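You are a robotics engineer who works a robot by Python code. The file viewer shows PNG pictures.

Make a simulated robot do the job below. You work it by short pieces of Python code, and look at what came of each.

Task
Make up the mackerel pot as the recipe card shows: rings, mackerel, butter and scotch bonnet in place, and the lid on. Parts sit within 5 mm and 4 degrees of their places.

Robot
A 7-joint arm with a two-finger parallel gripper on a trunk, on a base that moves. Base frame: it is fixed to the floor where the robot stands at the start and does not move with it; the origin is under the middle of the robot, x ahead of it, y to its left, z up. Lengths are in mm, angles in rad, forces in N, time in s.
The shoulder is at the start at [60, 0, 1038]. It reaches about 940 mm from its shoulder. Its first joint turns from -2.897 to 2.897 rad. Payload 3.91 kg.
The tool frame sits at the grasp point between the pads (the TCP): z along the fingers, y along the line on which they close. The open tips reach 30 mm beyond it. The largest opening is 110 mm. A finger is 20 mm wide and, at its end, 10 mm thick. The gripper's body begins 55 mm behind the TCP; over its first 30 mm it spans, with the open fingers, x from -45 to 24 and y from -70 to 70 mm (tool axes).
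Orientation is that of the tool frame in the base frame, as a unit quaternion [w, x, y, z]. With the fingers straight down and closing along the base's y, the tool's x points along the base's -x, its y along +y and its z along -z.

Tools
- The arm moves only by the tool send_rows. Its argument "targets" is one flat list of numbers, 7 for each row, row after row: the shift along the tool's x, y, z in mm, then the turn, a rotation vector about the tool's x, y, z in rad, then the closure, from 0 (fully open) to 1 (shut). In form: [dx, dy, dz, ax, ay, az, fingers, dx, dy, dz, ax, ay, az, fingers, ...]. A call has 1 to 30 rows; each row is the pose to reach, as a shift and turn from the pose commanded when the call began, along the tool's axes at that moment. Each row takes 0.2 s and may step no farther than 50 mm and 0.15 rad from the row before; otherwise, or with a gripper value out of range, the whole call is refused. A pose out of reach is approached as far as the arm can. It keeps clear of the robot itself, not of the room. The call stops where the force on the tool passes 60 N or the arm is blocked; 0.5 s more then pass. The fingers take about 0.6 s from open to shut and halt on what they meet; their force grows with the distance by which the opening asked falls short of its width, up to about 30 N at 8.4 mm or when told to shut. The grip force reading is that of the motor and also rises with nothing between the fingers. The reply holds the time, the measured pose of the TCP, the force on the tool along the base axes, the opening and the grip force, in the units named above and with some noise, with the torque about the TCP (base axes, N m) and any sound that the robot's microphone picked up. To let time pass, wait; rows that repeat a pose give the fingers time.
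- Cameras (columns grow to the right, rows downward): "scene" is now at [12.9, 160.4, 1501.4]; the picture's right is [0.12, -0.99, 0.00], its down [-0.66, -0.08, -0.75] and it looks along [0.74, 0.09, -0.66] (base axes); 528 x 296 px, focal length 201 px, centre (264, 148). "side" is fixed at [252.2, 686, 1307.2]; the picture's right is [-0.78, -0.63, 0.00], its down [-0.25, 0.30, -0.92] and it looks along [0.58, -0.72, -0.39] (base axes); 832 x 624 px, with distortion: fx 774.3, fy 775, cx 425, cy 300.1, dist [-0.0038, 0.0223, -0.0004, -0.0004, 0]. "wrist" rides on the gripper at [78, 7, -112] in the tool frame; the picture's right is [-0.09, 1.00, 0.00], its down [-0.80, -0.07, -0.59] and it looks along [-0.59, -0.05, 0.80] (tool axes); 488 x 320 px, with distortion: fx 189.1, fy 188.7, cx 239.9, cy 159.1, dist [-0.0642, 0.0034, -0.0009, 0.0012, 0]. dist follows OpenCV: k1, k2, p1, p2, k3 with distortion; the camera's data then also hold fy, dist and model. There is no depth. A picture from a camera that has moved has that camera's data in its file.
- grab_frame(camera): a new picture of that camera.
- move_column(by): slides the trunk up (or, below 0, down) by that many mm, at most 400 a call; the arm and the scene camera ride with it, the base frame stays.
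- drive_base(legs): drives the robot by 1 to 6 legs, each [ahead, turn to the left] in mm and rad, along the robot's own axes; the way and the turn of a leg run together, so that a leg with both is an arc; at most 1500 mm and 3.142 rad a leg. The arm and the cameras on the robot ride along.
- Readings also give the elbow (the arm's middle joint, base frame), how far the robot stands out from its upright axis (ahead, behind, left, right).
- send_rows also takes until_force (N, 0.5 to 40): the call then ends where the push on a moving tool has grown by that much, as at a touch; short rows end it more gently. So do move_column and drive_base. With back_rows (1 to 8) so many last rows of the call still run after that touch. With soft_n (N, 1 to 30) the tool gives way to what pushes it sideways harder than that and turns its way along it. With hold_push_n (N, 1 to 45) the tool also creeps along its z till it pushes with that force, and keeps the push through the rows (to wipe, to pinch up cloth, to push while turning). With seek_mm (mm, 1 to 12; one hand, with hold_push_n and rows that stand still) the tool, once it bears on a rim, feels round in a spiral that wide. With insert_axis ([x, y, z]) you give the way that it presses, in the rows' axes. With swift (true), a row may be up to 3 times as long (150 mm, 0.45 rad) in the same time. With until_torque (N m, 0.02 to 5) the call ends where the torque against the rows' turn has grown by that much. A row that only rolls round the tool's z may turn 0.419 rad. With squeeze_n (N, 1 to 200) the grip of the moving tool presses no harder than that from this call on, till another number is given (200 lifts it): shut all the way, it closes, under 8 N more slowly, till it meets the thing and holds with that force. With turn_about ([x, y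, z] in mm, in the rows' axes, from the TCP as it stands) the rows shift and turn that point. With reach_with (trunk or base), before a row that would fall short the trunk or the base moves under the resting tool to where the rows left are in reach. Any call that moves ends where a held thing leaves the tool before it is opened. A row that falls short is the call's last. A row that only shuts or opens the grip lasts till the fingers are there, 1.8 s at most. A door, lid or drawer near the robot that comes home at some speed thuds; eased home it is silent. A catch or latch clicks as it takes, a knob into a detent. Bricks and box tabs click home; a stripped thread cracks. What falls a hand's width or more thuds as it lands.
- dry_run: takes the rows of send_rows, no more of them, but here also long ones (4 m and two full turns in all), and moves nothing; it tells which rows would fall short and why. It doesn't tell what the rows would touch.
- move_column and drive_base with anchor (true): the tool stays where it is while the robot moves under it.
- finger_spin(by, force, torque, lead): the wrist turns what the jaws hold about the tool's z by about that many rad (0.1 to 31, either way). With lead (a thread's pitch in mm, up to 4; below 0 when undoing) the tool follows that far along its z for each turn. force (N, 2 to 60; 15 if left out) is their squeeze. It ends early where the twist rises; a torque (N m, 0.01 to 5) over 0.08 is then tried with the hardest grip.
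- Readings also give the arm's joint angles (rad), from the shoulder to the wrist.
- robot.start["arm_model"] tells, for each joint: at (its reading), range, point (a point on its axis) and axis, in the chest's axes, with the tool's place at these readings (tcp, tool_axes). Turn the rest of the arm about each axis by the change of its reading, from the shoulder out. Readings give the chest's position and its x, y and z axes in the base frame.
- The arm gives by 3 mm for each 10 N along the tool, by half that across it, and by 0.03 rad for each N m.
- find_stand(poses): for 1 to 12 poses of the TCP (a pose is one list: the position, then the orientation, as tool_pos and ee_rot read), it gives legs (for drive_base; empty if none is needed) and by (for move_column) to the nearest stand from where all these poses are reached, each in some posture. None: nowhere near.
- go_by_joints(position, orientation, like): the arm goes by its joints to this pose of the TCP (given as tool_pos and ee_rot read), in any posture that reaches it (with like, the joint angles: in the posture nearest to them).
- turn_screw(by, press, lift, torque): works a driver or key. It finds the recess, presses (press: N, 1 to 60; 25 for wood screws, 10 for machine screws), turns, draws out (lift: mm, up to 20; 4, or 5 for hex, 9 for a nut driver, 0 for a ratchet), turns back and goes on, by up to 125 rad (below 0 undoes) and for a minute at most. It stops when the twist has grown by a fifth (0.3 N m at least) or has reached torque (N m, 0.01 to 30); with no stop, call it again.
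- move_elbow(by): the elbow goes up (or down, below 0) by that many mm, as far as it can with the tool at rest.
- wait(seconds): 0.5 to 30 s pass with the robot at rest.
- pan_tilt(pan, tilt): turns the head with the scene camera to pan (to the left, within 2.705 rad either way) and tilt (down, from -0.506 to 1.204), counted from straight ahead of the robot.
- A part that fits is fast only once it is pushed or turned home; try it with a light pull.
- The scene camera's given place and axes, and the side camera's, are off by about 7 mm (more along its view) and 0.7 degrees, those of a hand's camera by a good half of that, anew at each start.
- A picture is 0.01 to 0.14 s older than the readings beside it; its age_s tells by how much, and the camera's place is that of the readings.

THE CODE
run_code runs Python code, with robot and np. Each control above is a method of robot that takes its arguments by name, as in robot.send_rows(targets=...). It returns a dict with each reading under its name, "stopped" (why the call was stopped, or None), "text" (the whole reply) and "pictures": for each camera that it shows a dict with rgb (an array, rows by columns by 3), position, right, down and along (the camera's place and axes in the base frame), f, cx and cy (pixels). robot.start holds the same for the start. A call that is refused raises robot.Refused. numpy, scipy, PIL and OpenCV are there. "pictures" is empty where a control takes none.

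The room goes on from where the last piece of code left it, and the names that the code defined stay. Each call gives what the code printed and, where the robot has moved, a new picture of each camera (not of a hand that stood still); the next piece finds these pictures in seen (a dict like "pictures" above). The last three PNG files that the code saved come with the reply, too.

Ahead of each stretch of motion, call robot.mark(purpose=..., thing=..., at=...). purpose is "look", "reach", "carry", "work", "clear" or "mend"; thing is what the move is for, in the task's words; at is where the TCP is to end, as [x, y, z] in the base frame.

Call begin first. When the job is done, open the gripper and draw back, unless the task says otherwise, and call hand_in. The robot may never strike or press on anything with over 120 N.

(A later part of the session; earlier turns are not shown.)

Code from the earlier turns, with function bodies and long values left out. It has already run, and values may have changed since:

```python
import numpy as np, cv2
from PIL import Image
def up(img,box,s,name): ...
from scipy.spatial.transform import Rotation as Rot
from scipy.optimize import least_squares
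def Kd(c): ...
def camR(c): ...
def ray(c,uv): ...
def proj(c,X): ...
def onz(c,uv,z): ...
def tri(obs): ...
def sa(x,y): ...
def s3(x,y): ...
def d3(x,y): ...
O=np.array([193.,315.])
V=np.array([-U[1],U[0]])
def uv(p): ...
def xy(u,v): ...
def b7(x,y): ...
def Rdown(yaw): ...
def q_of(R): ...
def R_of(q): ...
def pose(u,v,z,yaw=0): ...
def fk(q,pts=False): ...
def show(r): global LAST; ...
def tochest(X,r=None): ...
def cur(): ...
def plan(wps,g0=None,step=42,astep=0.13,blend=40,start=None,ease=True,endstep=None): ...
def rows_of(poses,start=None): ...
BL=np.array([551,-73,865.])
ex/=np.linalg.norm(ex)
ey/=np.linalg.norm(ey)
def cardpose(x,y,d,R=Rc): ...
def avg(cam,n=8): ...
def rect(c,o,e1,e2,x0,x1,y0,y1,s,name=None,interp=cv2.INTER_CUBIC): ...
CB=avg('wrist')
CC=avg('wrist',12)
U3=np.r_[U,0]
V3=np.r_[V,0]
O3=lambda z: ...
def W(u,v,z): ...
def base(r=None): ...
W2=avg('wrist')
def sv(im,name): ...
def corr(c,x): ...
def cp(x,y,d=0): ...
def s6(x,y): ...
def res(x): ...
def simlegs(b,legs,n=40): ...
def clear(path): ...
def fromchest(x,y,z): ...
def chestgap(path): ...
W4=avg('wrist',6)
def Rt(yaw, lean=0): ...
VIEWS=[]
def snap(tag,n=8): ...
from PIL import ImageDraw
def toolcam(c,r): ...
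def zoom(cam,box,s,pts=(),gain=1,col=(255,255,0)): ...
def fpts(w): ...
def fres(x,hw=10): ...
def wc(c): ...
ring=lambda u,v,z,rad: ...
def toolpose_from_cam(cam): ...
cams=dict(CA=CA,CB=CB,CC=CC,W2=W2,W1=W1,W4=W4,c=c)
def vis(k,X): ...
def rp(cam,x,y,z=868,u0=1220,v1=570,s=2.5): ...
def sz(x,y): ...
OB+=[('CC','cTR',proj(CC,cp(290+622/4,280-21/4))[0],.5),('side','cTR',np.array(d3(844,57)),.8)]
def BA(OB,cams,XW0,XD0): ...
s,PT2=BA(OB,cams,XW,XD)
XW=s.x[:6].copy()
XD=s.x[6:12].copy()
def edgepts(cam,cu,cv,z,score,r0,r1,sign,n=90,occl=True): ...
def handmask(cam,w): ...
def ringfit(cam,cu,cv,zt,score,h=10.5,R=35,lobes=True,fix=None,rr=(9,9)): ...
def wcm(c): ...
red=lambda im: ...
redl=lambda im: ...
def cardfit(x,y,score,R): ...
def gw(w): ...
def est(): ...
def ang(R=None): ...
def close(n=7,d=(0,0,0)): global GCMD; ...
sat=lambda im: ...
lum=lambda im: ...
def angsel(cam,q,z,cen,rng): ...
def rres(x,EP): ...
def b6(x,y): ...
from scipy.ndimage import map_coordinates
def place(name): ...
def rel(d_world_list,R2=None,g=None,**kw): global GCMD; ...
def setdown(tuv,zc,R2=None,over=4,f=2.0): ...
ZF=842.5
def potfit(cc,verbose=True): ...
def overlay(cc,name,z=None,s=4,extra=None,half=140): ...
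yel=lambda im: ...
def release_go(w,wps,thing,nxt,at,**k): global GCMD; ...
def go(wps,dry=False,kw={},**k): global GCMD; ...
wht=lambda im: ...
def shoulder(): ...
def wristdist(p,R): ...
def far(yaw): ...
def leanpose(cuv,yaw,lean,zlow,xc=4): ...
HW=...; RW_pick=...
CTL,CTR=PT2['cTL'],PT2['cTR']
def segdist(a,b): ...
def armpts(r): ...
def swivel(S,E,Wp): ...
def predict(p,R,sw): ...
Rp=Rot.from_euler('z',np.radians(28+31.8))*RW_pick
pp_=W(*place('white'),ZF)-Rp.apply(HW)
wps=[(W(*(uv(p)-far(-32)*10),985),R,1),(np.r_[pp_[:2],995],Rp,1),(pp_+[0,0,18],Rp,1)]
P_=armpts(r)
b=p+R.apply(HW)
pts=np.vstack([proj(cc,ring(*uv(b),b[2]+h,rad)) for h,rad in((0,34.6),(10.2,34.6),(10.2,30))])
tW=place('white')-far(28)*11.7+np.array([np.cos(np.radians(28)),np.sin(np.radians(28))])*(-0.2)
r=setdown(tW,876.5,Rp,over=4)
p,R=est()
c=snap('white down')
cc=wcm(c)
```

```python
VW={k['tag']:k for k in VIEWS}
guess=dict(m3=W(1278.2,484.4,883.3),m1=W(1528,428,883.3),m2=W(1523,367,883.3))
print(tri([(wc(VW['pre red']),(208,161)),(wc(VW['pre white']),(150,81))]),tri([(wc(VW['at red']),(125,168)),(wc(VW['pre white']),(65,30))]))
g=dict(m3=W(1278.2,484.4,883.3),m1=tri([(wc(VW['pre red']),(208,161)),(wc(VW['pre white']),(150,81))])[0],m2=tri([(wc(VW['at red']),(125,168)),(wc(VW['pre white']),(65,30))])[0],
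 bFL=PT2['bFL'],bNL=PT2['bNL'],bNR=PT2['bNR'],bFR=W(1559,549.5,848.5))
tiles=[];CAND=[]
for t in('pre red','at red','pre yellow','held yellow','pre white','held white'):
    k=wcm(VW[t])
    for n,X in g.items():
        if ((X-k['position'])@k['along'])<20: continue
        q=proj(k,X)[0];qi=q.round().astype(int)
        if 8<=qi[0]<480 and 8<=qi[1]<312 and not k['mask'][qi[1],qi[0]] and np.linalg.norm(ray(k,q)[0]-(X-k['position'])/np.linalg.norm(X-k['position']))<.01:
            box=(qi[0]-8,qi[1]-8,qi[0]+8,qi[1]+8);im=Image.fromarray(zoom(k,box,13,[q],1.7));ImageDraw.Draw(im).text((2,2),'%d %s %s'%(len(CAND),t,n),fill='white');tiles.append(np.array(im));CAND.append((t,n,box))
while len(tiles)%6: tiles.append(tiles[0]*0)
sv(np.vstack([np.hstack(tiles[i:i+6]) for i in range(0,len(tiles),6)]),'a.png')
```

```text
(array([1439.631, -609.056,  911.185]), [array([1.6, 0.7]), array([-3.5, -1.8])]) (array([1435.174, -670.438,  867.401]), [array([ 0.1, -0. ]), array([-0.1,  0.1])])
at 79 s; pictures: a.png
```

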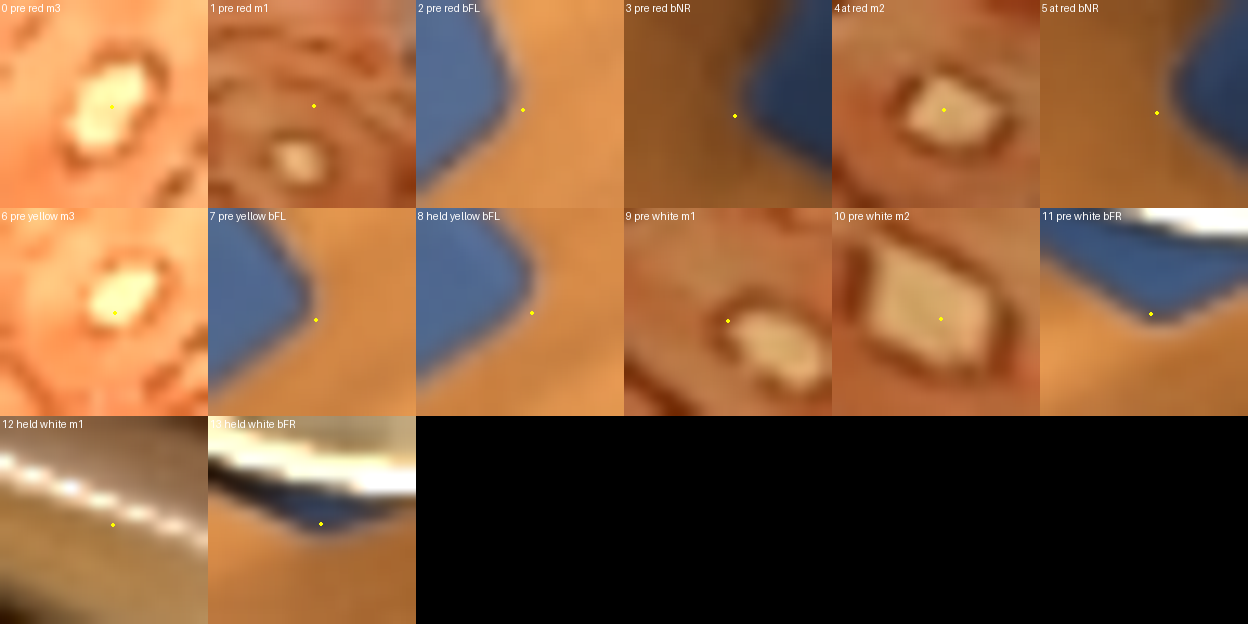

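```python
picks={0:(108,106),1:(92,162),2:(111,97),3:(106,108),4:(123,110),5:(120,97),6:(124,88),7:(116,100),8:(129,82),9:(154,140),10:(98,97),11:(118,122),13:(120,122)}
NM=dict(m3='m3top',m1='m1top',m2='m2top')
OB2=[(CAND[i][0],NM.get(CAND[i][1],CAND[i][1]),np.array([CAND[i][2][0]+p[0]/13-.5,CAND[i][2][1]+p[1]/13-.5]),.35) for i,p in picks.items()]
T=[('pre red',(318,122,354,158)),('pre white',(322,46,372,96)),('held white',(358,66,422,130)),('held white',(80,90,140,150)),('held yellow',(355,150,405,200)),('pre yellow',(245,-0,285,40))]
tiles=[]
for t,b in T:
    z=zoom(VW[t],b,12,(),1.4);tiles.append(cv2.resize(z,(420,420),interpolation=cv2.INTER_CUBIC))
sv(np.vstack([np.hstack(tiles[:3]),np.hstack(tiles[3:])]),'a.png')
```

```text
at 79 s; pictures: a.png
```

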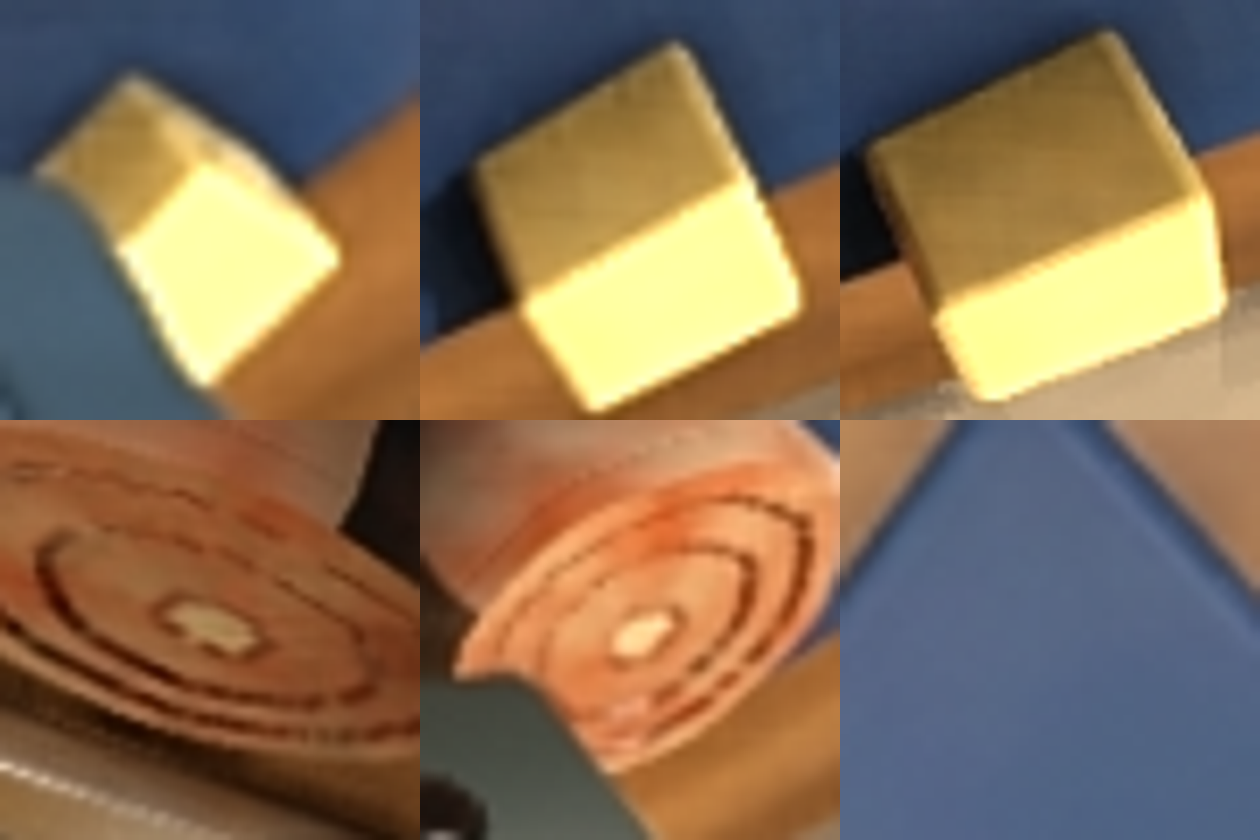

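```python
def tp(i,x,y):
    t,b=T[i];x-=420*(i%3);y-=420*(i//3);return t,np.array([b[0]+x/420*(b[2]-b[0])-.5,b[1]+y/420*(b[3]-b[1])-.5])
more=[(0,'buNLb',133,72),(0,'buNLt',205,160),(0,'buFLt',344,260),(0,'buNRb',34,170),(0,'buFRt',203,393),
(1,'buNLb',680,38),(1,'buNLt',752,178),(1,'buFLt',807,310),(1,'buNRb',473,163),(1,'buNRt',520,308),(1,'buFRt',592,416),
(2,'buNLb',1113,26),(2,'buNLt',1207,193),(2,'buFLt',1232,308),(2,'buNRb',864,152),(2,'buNRt',932,314),(2,'buFRt',982,406),
(3,'m1top',213,626),(4,'m3top',644,634)]
OB3=[(tp(i,x,y)[0],n,tp(i,x,y)[1],.4) for i,n,x,y in more]
def rawavg(k):
    global XW
    x=XW;XW=np.zeros(6);d=wc(k);XW=x;return d
cams2={k:v for k,v in cams.items() if k!='c'}
for t in('pre red','at red','pre yellow','held yellow','pre white','held white'): cams2[t]=rawavg(VW[t])
cams2['W4']=rawavg(W4);cams2['W2']=rawavg(W2)
OBa=[(('pre red' if o[0]=='c' else o[0]),)+tuple(o[1:]) for o in OB if not(o[0]=='c' and o[1] in('bFL','bNR','m3top'))]+OB2+OB3
s,PT3=BA(OBa,cams2,XW,XD);print('old',XW[:3]*1000,XW[3:])
for n in PT3:
    if n[0]!='f': print(n,uv(PT3[n]),PT3[n][2].round(1))
```

```text
cost 54.47102421587045 331 XW [-6.042  1.362  1.802] [ 0.115 -2.113  2.183] XD [-1.455 -2.224  8.76 ] [ 1.271  4.086 -3.689  9.487]
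{'CA': [0.4, 0.2, 0.4, 0.2, -0.3, 0.0], 'CB': [-0.7, -0.6, -0.4, -0.3, 0.6, -0.1], 'CC': [0.6, -0.2, -0.4, -0.2, -0.3, -0.2], 'W2': [-1.3, -1.0, -0.0, -0.3, 0.4, 0.1], 'W1': [0.1, 0.8, -0.1, 0.1, -0.0, -0.1], 'W4': [0.2, -0.8, 0.2, -0.1, -0.0, -0.1], 'pre red': [-0.6, 0.3, 0.3, -0.0, 0.2, -0.2], 'at red': [-0.3, -0.3, -0.3, -0.1, 0.2, -0.1], 'pre yellow': [-0.3, -0.0, 0.1, 0.1, 0.2, 0.0], 'held yellow': [-0.6, -0.3, 0.6, -0.3, 0.6, 0.1], 'pre white': [0.3, 0.3, 0.1, 0.0, -0.3, -0.3], 'held white': [1.2, 0.6, -0.4, 0.4, -0.6, -0.3]}
old [-6.216  0.853  1.498] [ 0.209 -2.178  2.511]
bFL [1241.777  551.507] 848.7
bFR [1561.9    554.403] 846.3
bNL [1241.766  334.805] 846.4
bNR [1558.458  332.061] 847.3
buFLt [1389.088  542.191] 872.4
buFRt [1411.008  546.883] 871.8
buNLb [1392.575  520.459] 851.3
buNLt [1392.392  521.231] 871.1
buNRb [1413.614  529.965] 846.4
buNRt [1414.524  525.319] 871.2
cBL [553.934  34.861] 843.3
cTL [562.665 184.254] 1103.6
cTR [981.844 157.652] 1103.2
gtop [1361.794  471.939] 860.0
m1top [1525.449  424.055] 881.0
m2top [1533.045  368.537] 875.4
m3top [1276.882  485.827] 881.6
rtop [1448.902  415.766] 859.3
ytop [1330.009  384.054] 859.4
at 79 s; pictures: none, as the robot has not moved
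```

```python
XW=s.x[:6].copy();XD=s.x[6:12].copy()
ZM=881.3
def tile(k,cu,cv,z,half=35,s=6,gain=1.5,pts=None,lab=''):
    im=Image.fromarray(np.clip(rect(k,O3(z),U3,V3,cu-half,cu+half,cv-half,cv+half,s)*gain,0,255).astype(np.uint8));d=ImageDraw.Draw(im)
    d.text((3,3),lab,fill='white')
    if pts is not None:
        for p in uv(onz(k,proj(k,pts),z)):
            x,y=(p[0]-cu+half)*s,(cv+half-p[1])*s;d.ellipse([x-1,y-1,x+1,y+1],fill='cyan')
    return np.array(im)
M0=dict(m3=(1277,485.8),m1=(1525.4,424),m2=(1526,367))
rowsI=[]
for n,ts in(('m3',('pre red','pre yellow','held yellow')),('m1',('pre red','pre white','held white')),('m2',('pre red','at red','pre white'))):
    rowsI.append(np.hstack([tile(wc(VW[t]),*M0[n],ZM,lab=n+' '+t) for t in ts]))
sv(np.vstack(rowsI),'a.png')
im=rect(CC,BL,ex,ey,295,435,-10,120,9)
sv(cv2.resize(np.hstack([im[y-110:y+110,x-110:x+110] for x,y in((609,496),(438,795),(783,795),(612,954))])*1.6,None,fx=1.6,fy=1.6,interpolation=cv2.INTER_CUBIC),'b.png')
```

```text
at 79 s; pictures: a.png, b.png
```

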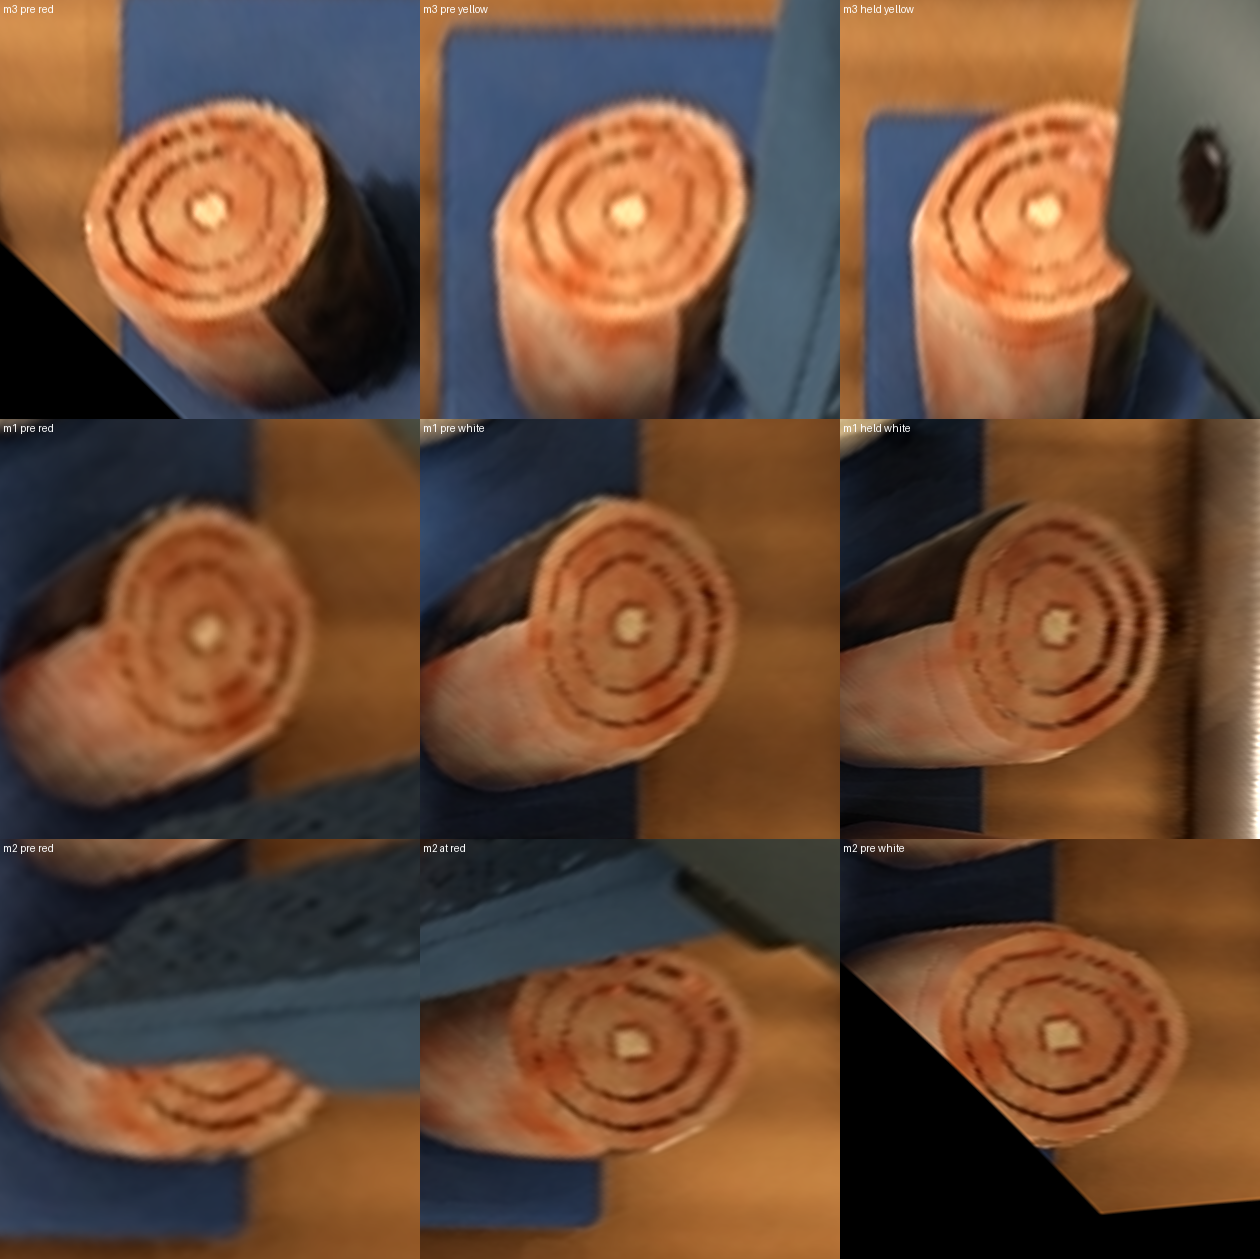

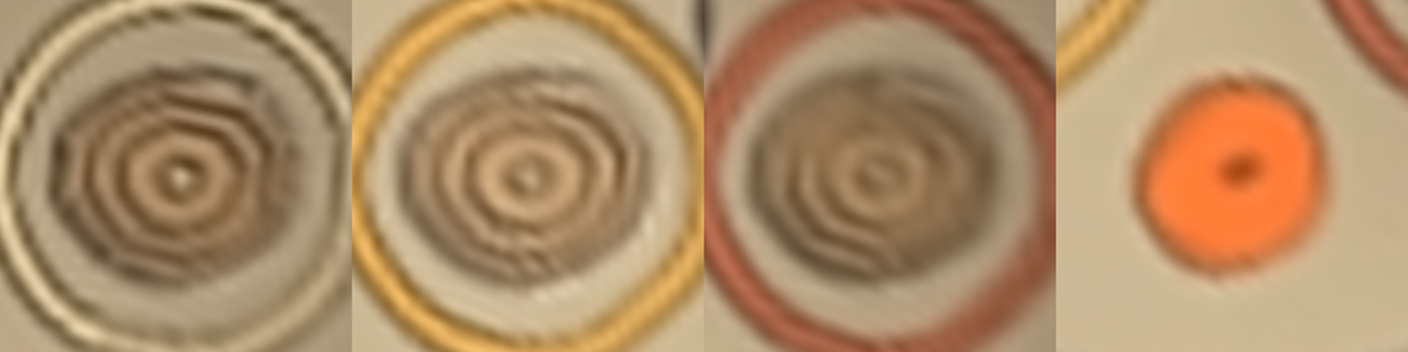

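```python
from scipy.ndimage import gaussian_filter1d
def radial(img,x,y,r0,r1,sign,n=72,sm=2):
    out=[]
    for t in np.linspace(0,2*np.pi,n,endpoint=False):
        rs=np.arange(r0,r1,.5);pr=map_coordinates(img,[y-rs*np.sin(t),x+rs*np.cos(t)],order=1,mode='nearest')
        g=gaussian_filter1d(pr,sm*2,order=1)*sign if sign else -gaussian_filter1d(pr,sm*2)
        out.append((t,rs[g.argmax()]))
    return np.array(out)
def harm(tr,sel=None,K=(1,2)):
    t,r=tr.T
    if sel is not None:
        m=np.zeros(len(t),bool)
        for a0,a1 in sel: m|=((np.degrees(t)-a0)%360)<=((a1-a0)%360)
        t,r=t[m],r[m]
    A=np.c_[np.ones(len(t)),np.array([f(k*t) for k in K for f in(np.cos,np.sin)]).T]
    k=least_squares(lambda k:A@k-r,np.linalg.lstsq(A,r,rcond=None)[0],loss='cauchy',f_scale=1.5).x
    return k
for x,y in((609,496),(438,795),(783,795)):
    tr=radial(im.mean(-1),x,y,60,90,1);k=harm(tr,K=(1,2,3));print('card',k.round(1),'axis',np.degrees(np.arctan2(k[4],k[3]))/2)
# dark growth rings on the real pieces
for n,ts in(('m3',('pre red','pre yellow')),('m1',('pre red','pre white','held white')),('m2',('at red','pre white'))):
    for t in ts:
        ti=tile(wc(VW[t]),*M0[n],ZM,gain=1).astype(float);g=cv2.GaussianBlur(ti[...,2],(0,0),6)[190:230,190:230];yy,xx=np.unravel_index(g.argmax(),g.shape);xx+=190;yy+=190
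        tr=radial(ti[...,0],xx,yy,74,108,0,sm=1);k=harm(tr)
        tr2=radial(ti[...,0],xx,yy,46,76,0,sm=1);k2=harm(tr2)
        print(n,t,(xx,yy),k.round(1),'axis %.1f'%(np.degrees(np.arctan2(k[4],k[3]))/2),k2.round(1),'axis %.1f'%(np.degrees(np.arctan2(k2[4],k2[3]))/2))
```

```text
card [75.   0.5  1.   5.1  2.1 -1.   1.5] axis 11.23549575199791
card [75.1 -1.   1.3  6.1  1.8 -0.7  2. ] axis 8.102144188818796
card [74.  -3.4  2.3  5.2  1.3 -1.1  1.1] axis 6.806483545818219
m3 pre red (np.int64(209), np.int64(211)) [102.2   1.6   1.2  -1.4  -5.7] axis -52.2 [60.3  0.4  0.8  2.9  3.7] axis 25.9
m3 pre yellow (np.int64(209), np.int64(212)) [102.7  -0.5  -0.4  -2.6  -4.7] axis -59.3 [60.7 -2.  -0.   2.   4. ] axis 31.6
m1 pre red (np.int64(207), np.int64(214)) [92.3 -5.9  0.6 -5.1  1. ] axis 84.4 [60.1 -1.9  2.  -5.8  0.3] axis 88.6
m1 pre white (np.int64(210), np.int64(207)) [90.9 -2.2 -0.1 -7.1  0.8] axis 86.8 [60.6  0.4  1.6 -6.2  1.6] axis 82.7
m1 held white (np.int64(216), np.int64(209)) [90.6 -0.6  0.3 -6.5  1.5] axis 83.4 [60.9  0.2  2.1 -5.9  1.1] axis 84.7
m2 at red (np.int64(209), np.int64(205)) [96.4  3.2 11.6  1.5  0.6] axis 10.9 [60.6 -0.6  1.4  4.8 -1.9] axis -10.6
m2 pre white (np.int64(218), np.int64(195)) [99.   2.4  4.1  4.2  7.6] axis 30.6 [60.2  1.  -0.4  4.6 -2.1] axis -12.3
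at 79 s; pictures: none, as the robot has not moved
```

```python
for x,y in((610,496),(438,795),(783,795)):
    for r0,r1 in((26,42),(44,60)):
        tr=radial(im[...,0],x,y,r0,r1,0,sm=1);k=harm(tr);print('card',k.round(1),'axis %.1f'%(np.degrees(np.arctan2(k[4],k[3]))/2))
for n,t in(('m3','pre red'),('m3','pre yellow'),('m1','pre white'),('m1','held white'),('m2','pre white')):
    ti=tile(wc(VW[t]),*M0[n],ZM,gain=1).astype(float);g=cv2.GaussianBlur(ti[...,2],(0,0),6)[190:230,190:230];yy,xx=np.unravel_index(g.argmax(),g.shape);xx+=190;yy+=190
    tr=radial(ti[...,0]+ti[...,1]*0,xx,yy,95,135,-1,sm=1);print(n,t,tr[::3,1])
tr=radial(im.mean(-1),438,795,60,90,1);print(tr[::3,1]*.284*6)
big=rect(CB,BL,ex,ey,165,285,0,75,11);p4=rect(CC,BL,ex,ey,305,435,205,250,10)
sv(big*1.3,'a.png');sv(p4*1.3,'b.png')
sv(rect(CC,BL,ex,ey,340,435,130,215,13)*1.3,'c.png')
```

```text
card [34.8  1.2 -1.   2.1  0.2] axis 3.0
card [53.4  2.  -2.2  4.5 -1.3] axis -7.8
card [34.5  0.4 -0.3  3.   0.1] axis 0.5
card [54.4  1.6 -2.5  4.4 -1.5] axis -9.6
card [34.7  0.4  1.5  1.5 -0.4] axis -6.8
card [56.4  1.4  1.9  1.2 -3.1] axis -34.3
m3 pre red [115.5 119.5 125.5 124.  123.  116.5 107.5 103.5 102.5 105.  108.  117.  124.5 126.5 128.5 131.  133.5 110.5 107.5 104.  106.5 106.  107.  108. ]
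m3 pre yellow [114.5 118.5 123.5 123.5 121.  113.  106.  102.  104.  106.5 111.  121.5 132.   96.5  96.5 130.5 115.  112.  106.5 107.  105.  103.5 106.5 107.5]
m1 pre white [103.  106.5 107.  113.  120.5 121.5 125.5 132.5 117.5 113.  107.  103.  130.  102.  129.  132.5  96.5  96.5 133.  124.  115.5 111.  108.  105. ]
m1 held white [109.5 111.  107.  111.5 118.5 124.5  99.  124.5 119.  113.  106.  102.  132.5 130.5 116.  132.  100.   96.5 129.  117.  112.  110.5 108.5 107. ]
m2 pre white [128.5 122.  116.  109.5 103.5 100.5 109.5 116.  127.  118.5 121.  109.  124.5 111.5  99.5  96.5  99.  110.5 106.  107.5 111.5 115.5 120.  124.5]
[132.06  107.352 106.5   134.616 128.652 122.688 118.428 116.724 122.688 126.948 136.32  143.136 139.728 141.432 131.208 126.096 123.54  120.984
 119.28  115.872 118.428 120.984 126.096 128.652]
at 79 s; pictures: a.png, b.png, c.png
```

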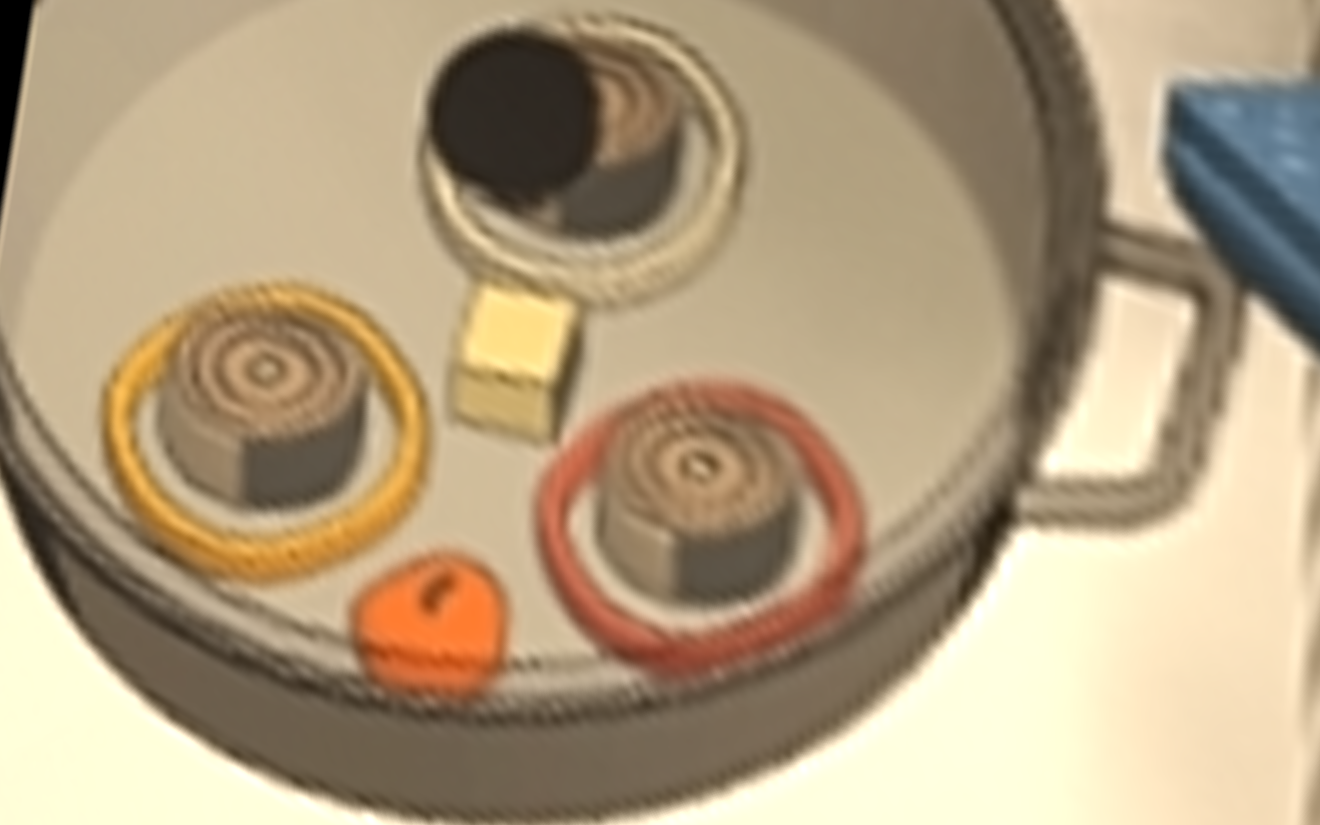

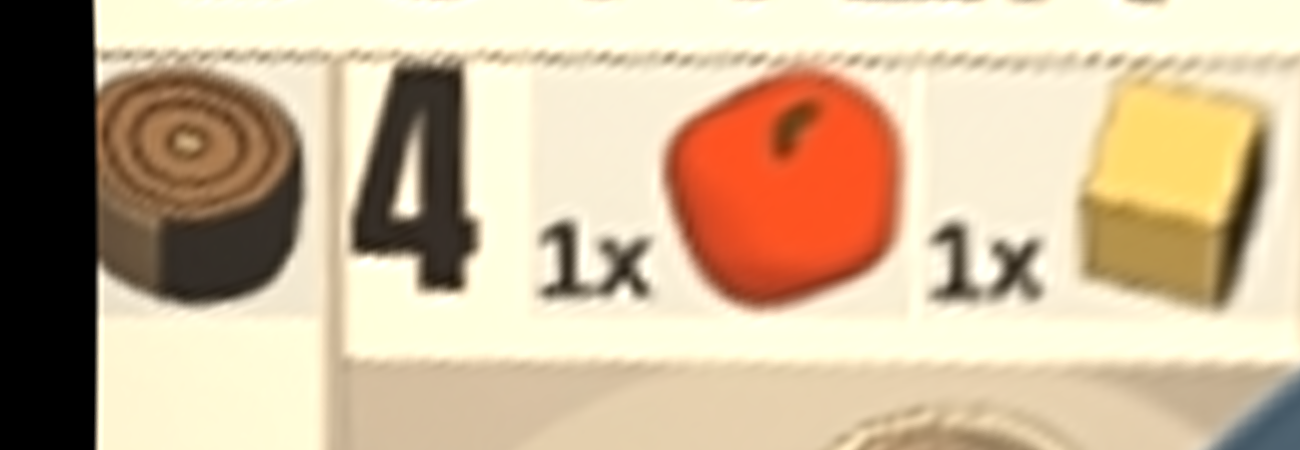

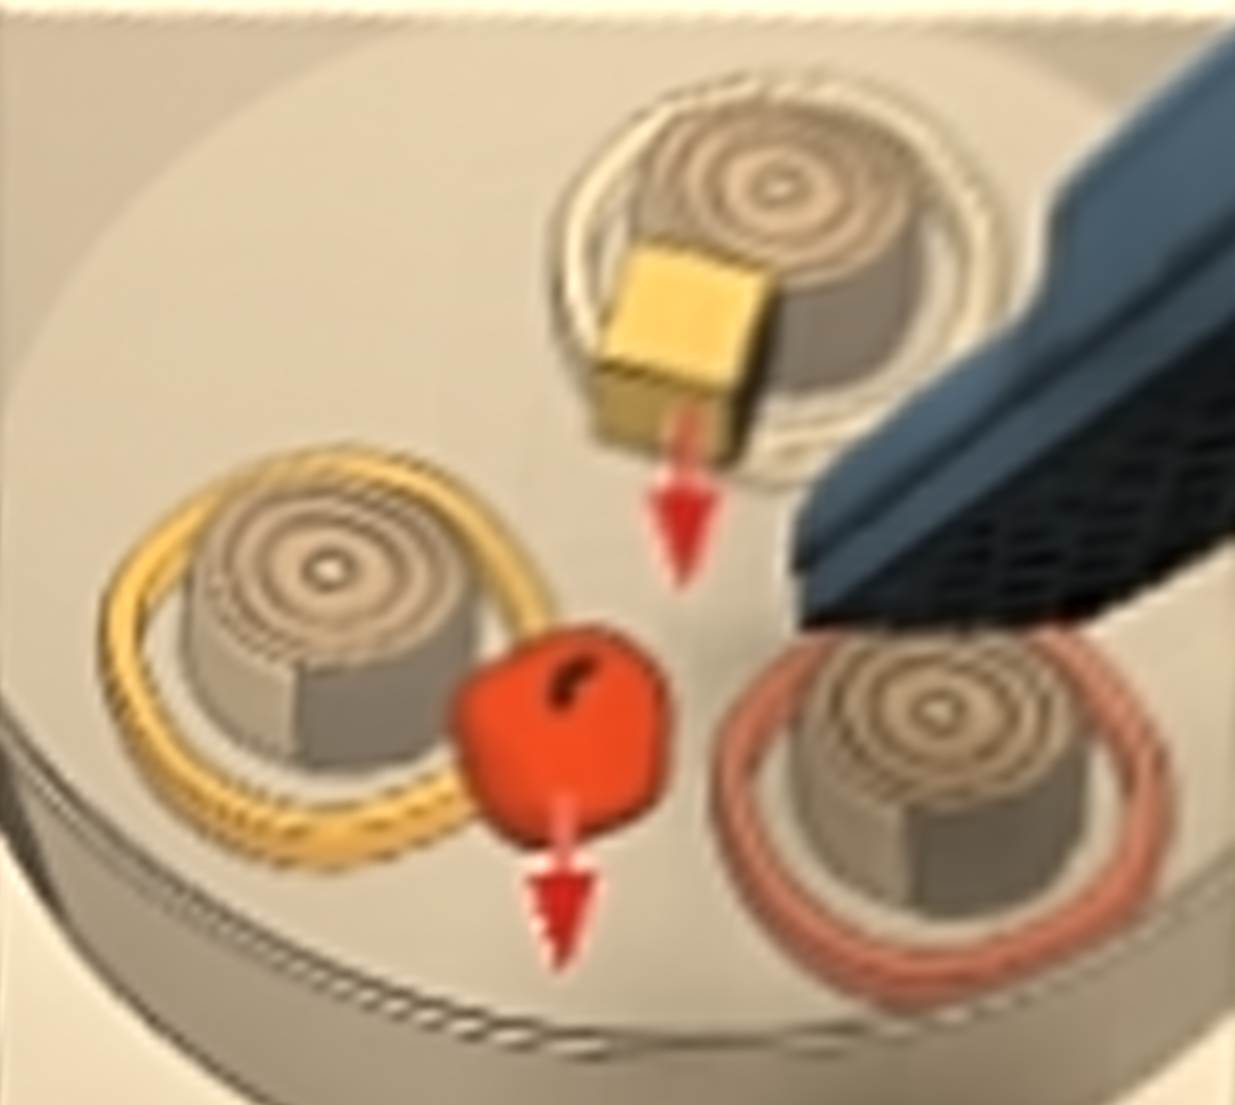

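```python
def fingerpts(p,R,w):
    P_=[]
    for sg in(-1,1):
        for z,t in((30,10),(8,15)):
            for x in np.linspace(-10,10,6): P_+=[[x,sg*w/2,z],[x,sg*(w/2+t),z]]
    return p+R.apply(np.array(P_))
def mpose(cuv,yaw,lean,zb,up_=12.5):
    a=np.radians(lean);R=Rt(yaw,lean);hc=(up_+32)/2-2   # pad's middle line crosses the piece's axis at this height
    zt=up_+10*abs(np.sin(a));along=(hc-zt)/np.cos(a)
    return W(*cuv,zb+hc)-R.apply([0,0,30-along]),R
ZB=849.2
p3,R3=mpose(M0['m3'],29,14,ZB);fp=fingerpts(p3,R3,52)
sv(np.vstack([np.hstack([tile(wc(k),1255,470,z,half=55,s=4,pts=fp,lab=str(z)) for k in(VW['pre yellow'],VW['held yellow'],W4)]) for z in(855,870)]),'a.png')
for n,yaw,lean,pl,py in(('m3',29,14,'white',0),('m3',29,18,'white',0),('m3',29,8,'yellow',0),('m3',-61,0,'yellow',-90),('m2',-11.5,8,'yellow',0),('m2',-11.5,18,'white',0),('m1',-4,16,'red',-90),('m1',-4,14,'red',-90)):
    a,Ra=mpose(M0[n],yaw,lean,ZB);b,Rb=mpose(place(pl),py,lean,ZF)
    print(n,yaw,lean,pl,'pick reach %.0f'%wristdist(a,Ra),[predict(b,Rb,sw) for sw in(15,30,45)])
```

```text
m3 29 14 white pick reach 667 [(692, 95, 144), (692, 83, 140), (692, 67, 133)]
m3 29 18 white pick reach 657 [(679, 96, 160), (679, 82, 156), (679, 65, 149)]
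m3 29 8 yellow pick reach 682 [(668, 83, 187), (668, 71, 188), (668, 56, 186)]
m3 -61 0 yellow pick reach 704 [(694, 84, 152), (694, 73, 152), (694, 59, 149)]
m2 -11.5 8 yellow pick reach 689 [(668, 83, 187), (668, 71, 188), (668, 56, 186)]
m2 -11.5 18 white pick reach 656 [(679, 96, 160), (679, 82, 156), (679, 65, 149)]
m1 -4 16 red pick reach 709 [(674, 93, 170), (674, 80, 167), (674, 63, 161)]
m1 -4 14 red pick reach 716 [(670, 96, 175), (670, 83, 172), (670, 66, 165)]
at 79 s; pictures: a.png
```

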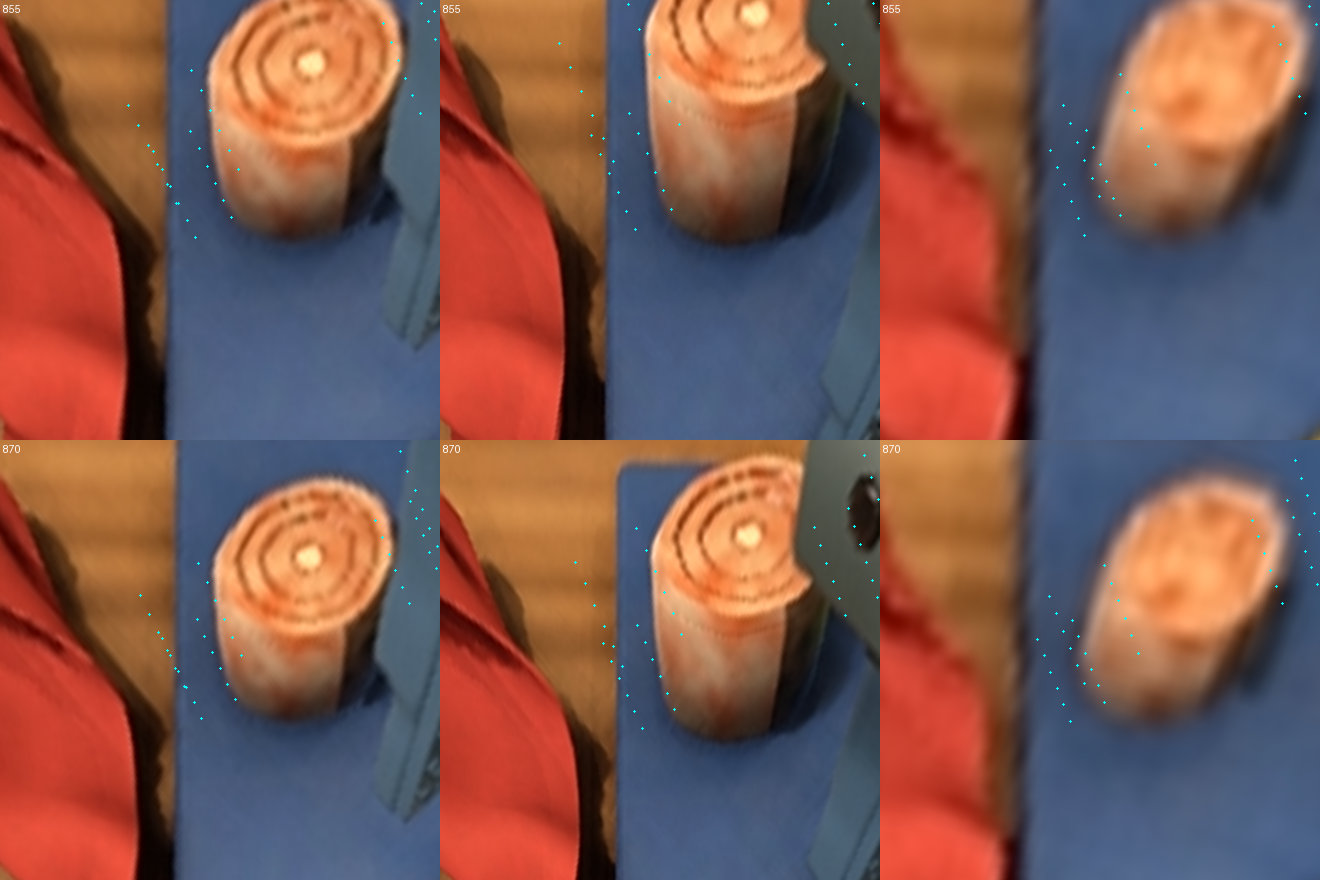

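```python
p,R=est()
p3,R3=mpose(M0['m3'],29,14,ZB)
pre=p3-R3.apply([0,0,55])
wps=[(np.r_[p[:2],995],R,gw(82)),(W(1225,455,995),R3,gw(56)),(pre,R3,gw(54))]
r=release_go(82,wps,'white ring','mackerel',p3,blend=50)
c=snap('pre m3');cc=wcm(c)
def mfit(cc,cuv,z=ZM,show_=None):
    ti=tile(cc,*cuv,z,gain=1).astype(float);g=cv2.GaussianBlur(ti[...,2],(0,0),6)[165:255,165:255];yy,xx=np.unravel_index(g.argmax(),g.shape);xx+=165;yy+=165
    tr=radial(ti[...,0],xx,yy,48,74,0,sm=1);k=harm(tr)
    t=np.linspace(0,2*np.pi,72,endpoint=False);rr=k[0]+k[1]*np.cos(t)+k[2]*np.sin(t)+k[3]*np.cos(2*t)+k[4]*np.sin(2*t)
    # outer growth ring, searched near 1.5 times the inner one
    tr2=[]
    for a,r_ in zip(t,rr):
        rs=np.arange(1.5*r_-10,1.5*r_+10,.5);pr=gaussian_filter1d(map_coordinates(ti[...,0],[yy-rs*np.sin(a),xx+rs*np.cos(a)],order=1),2);tr2.append((a,rs[pr.argmin()]))
    k2=harm(np.array(tr2))
    cen=np.array([cuv[0]-35+(xx+.5+(k[1]+k2[1])/2)/6,cuv[1]+35-(yy+.5-(k[2]+k2[2])/2)/6])
    ax=[np.degrees(np.arctan2(q[4],q[3]))/2 for q in(k,k2)]
    print('centre',cen,'r',k[0].round(1),k2[0].round(1),'axis',np.round(ax,1),'ecc',np.hypot(k[3],k[4]).round(1),np.hypot(k2[3],k2[4]).round(1))
    return cen,ax
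cen3,ax=mfit(cc,M0['m3'])
for t in('pre red','pre yellow'): mfit(wc(VW[t]),M0['m3'])
sv(cv2.resize(tile(cc,*cen3,ZM,gain=1.2),None,fx=2,fy=2,interpolation=cv2.INTER_CUBIC),'a.png')
```

```text
t 79.1 stopped None | tcp [988.7  24.8 876.7] uv [719.48  446.881] | F [-0.3, -0.3, 0.2] w 81.6 gf 0.2
   base uv [1068.447 -247.382] head rel u 1.5735 chest [662.9, -680.0, 1159.7] [1072.871 -244.498] out [737.0, 257.0, 407.0, 258.0] q [-0.62, 1.138, -0.192, 1.267, 0.492, 0.269, -0.344] elbow [815.4, -299.3, 1285.1] snd []
t 83.4 stopped None | tcp [1358.  -406.8  947. ] uv [1287.    471.01] | F [-0.4, 0.4, -0.5] w 54.6 gf 0.0
   base uv [1068.447 -247.382] head rel u 1.5735 chest [663.6, -681.2, 1159.5] [1074.247 -244.688] out [751.0, 257.0, 258.0, 298.0] q [0.323, 1.052, -0.099, 1.131, 0.374, 0.834, -1.107] elbow [1039.3, -529.5, 1316.6] snd []
centre [1275.287  485.383] r 59.8 89.3 axis [26.6 25.8] ecc 4.8 6.3
centre [1276.95   485.637] r 60.2 89.8 axis [25.5 23. ] ecc 4.8 6.9
centre [1276.576  485.353] r 60.6 90.1 axis [30.6 24.6] ecc 4.1 7.2
at 83 s; pictures: scene, wrist, side, a.png
```

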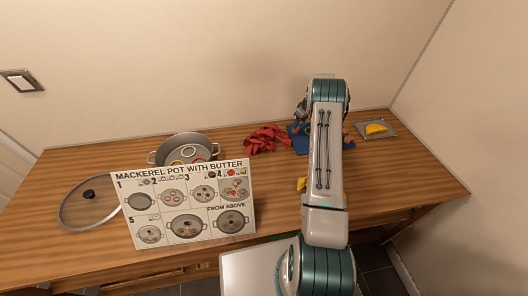

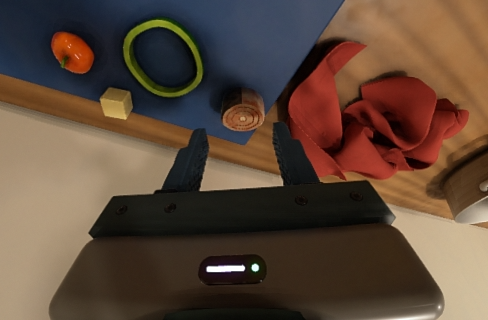

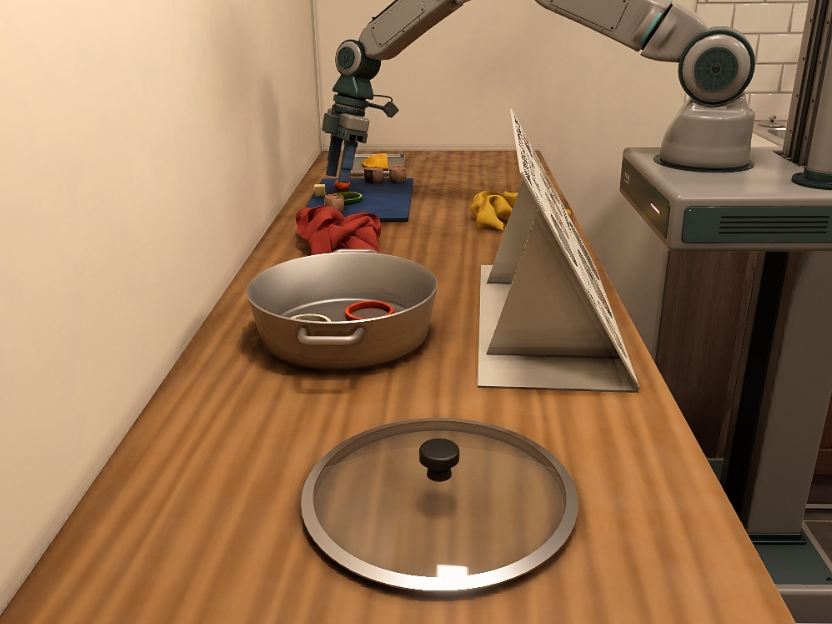

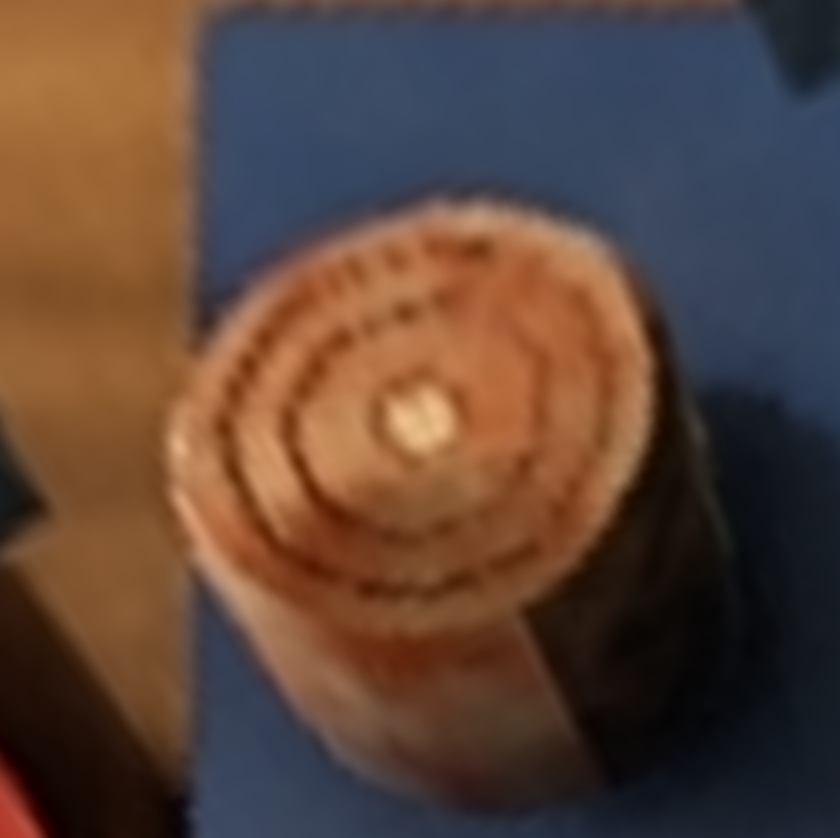

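```python
def mheld(tag,cuv):
    c=snap(tag);cc=wcm(c);p,R=est();cen,ax=mfit(cc,cuv);print(uv(p),p[2],ang(R))
    sv(cv2.resize(tile(cc,*cen,ZM,gain=1.5),None,fx=2,fy=2,interpolation=cv2.INTER_CUBIC),'a.png')
    H=R.inv().apply(W(*cen,ZM)-p);print('top centre in hand',H);return cc,H,R
p3,R3=mpose((1276.0,485.4),28.5,14,ZB)
r=go([(p3,R3,gw(54))],step=22)
p,R=est();print(uv(p3),p3[2],'->',uv(p),p[2],ang(R))
if not r['stopped'] and np.linalg.norm(p-p3)<3.5:
    r=close(7)
    cc,H3,R3p=mheld('held m3',M0['m3'])
```

```text
t 84.8 stopped None | tcp [1360.4 -393.8  894.6] uv [1278.254  480.923] | F [0.4, 1.1, -0.3] w 54.6 gf 0.0
   base uv [1068.447 -247.382] head rel u 1.5735 chest [663.7, -681.3, 1159.4] [1074.387 -244.671] out [760.0, 257.0, 258.0, 289.0] q [0.312, 1.159, -0.087, 1.073, 0.377, 0.78, -1.091] elbow [1053.7, -517.5, 1276.9] snd []
[1278.829  480.19 ] 893.2280907442766 -> [1277.806  481.273] 894.0951453799819 {'yaw': np.float64(28.64), 'lean': np.float64(14.01), 'roll': np.float64(-0.04)}
t 86.0 stopped None | tcp [1360.7 -393.8  894.3] uv [1278.439  481.159] | F [-0.4, -0.1, -0.2] w 40.8 gf 6.6
   base uv [1068.447 -247.382] head rel u 1.5735 chest [663.8, -681.3, 1159.4] [1074.449 -244.592] out [761.0, 257.0, 258.0, 289.0] q [0.312, 1.159, -0.087, 1.072, 0.375, 0.78, -1.091] elbow [1053.7, -517.5, 1276.9] snd []
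centre [1275.106  486.59 ] r 59.1 88.3 axis [31.9 19.8] ecc 4.7 5.8
[1277.974  481.539] 893.782876575455 {'yaw': np.float64(28.64), 'lean': np.float64(14.01), 'roll': np.float64(-0.03)}
top centre in hand [-2.614  0.088 13.517]
at 86 s; pictures: scene, wrist, side, a.png
```

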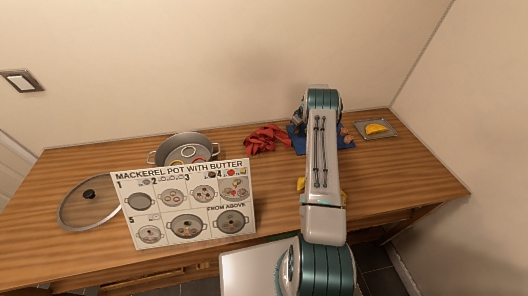

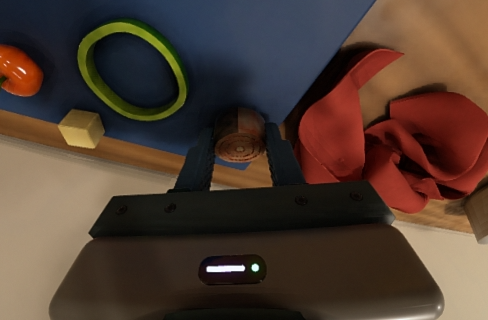

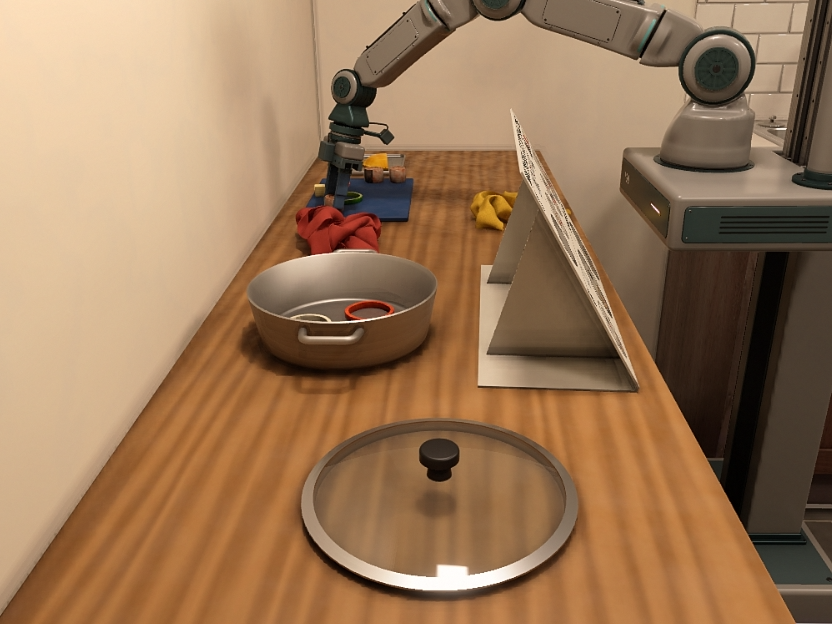

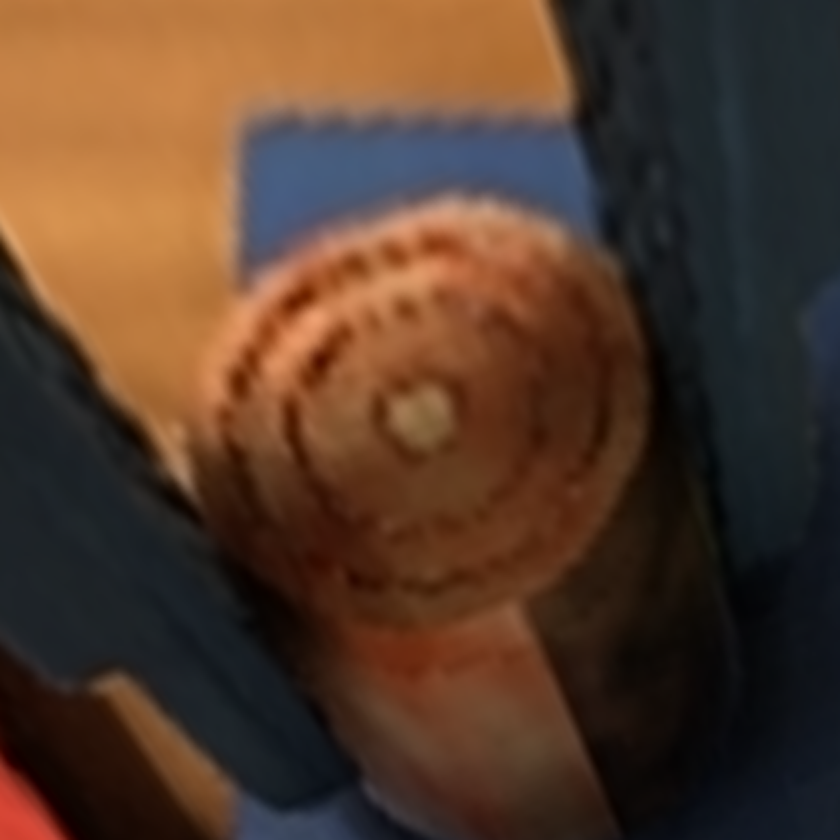

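```python
def mcarry(name,H,Rpick,dyaw,hov=22,back=0):
    Rp=Rot.from_euler('z',np.radians(dyaw))*Rpick
    pp_=W(*place(name),ZF+32.1)-Rp.apply(H);print('target',uv(pp_),pp_[2],ang(Rp))
    robot.mark(purpose='carry',thing='mackerel',at=[float(x) for x in pp_])
    p,R=est()
    wps=[(np.r_[p[:2],1000]-np.r_[V,0]*back,R,1),(np.r_[pp_[:2],1005],Rp,1),(pp_+[0,0,hov],Rp,1)]
    rr=go(wps,dry=True)
    if 'every row is in reach' not in rr['text']: return None
    r=go(wps,blend=50)
    P_=armpts(r);print('swivel %.0f'%swivel(P_[1],P_[3],P_[5]),'fore %.0f'%segdist(P_[3],P_[5]))
    c=snap('m low '+name);cc=wcm(c);p,R=est();print(uv(p),p[2],ang(R))
    b=p+R.apply(H);cen,ax=mfit(cc,uv(b),b[2]);print('expected',uv(b))
    sv(cv2.resize(tile(cc,*cen,b[2],gain=1.6),None,fx=2,fy=2,interpolation=cv2.INTER_CUBIC),'a.png');overlay(cc,'b.png')
    return cc,pp_,Rp
H3=H3+R3p.inv().apply(-0.6*np.r_[xy(*far(28.6))-O,0])
cc,pp_,Rp=mcarry('white',H3,R3p,-29)
```

```text
target [714.763 452.892] 887.0828765754551 {'yaw': np.float64(-0.36), 'lean': np.float64(14.01), 'roll': np.float64(-0.03)}
20 rows: every row is in reach
t 90.5 stopped None | tcp [992.4  31.7 907.4] uv [716.336 454.051] | F [-0.6, 0.6, -0.8] w 40.1 gf 6.0
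   base uv [1068.447 -247.382] head rel u 1.5735 chest [662.7, -680.0, 1156.8] [1072.747 -244.655] out [729.0, 257.0, 410.0, 258.0] q [-0.726, 1.246, -0.447, 0.916, 0.379, 0.829, 0.403] elbow [789.6, -280.0, 1247.8] snd []
swivel 24 fore 101
[716.748 454.213] 906.8717342914365 {'yaw': np.float64(-0.61), 'lean': np.float64(14.46), 'roll': np.float64(-0.19)}
centre [716.882 460.278] r 60.5 89.5 axis [ 2.7 -4.6] ecc 4.1 5.8
expected [716.674 459.52 ]
at 90 s; pictures: scene, wrist, side, a.png, b.png
```

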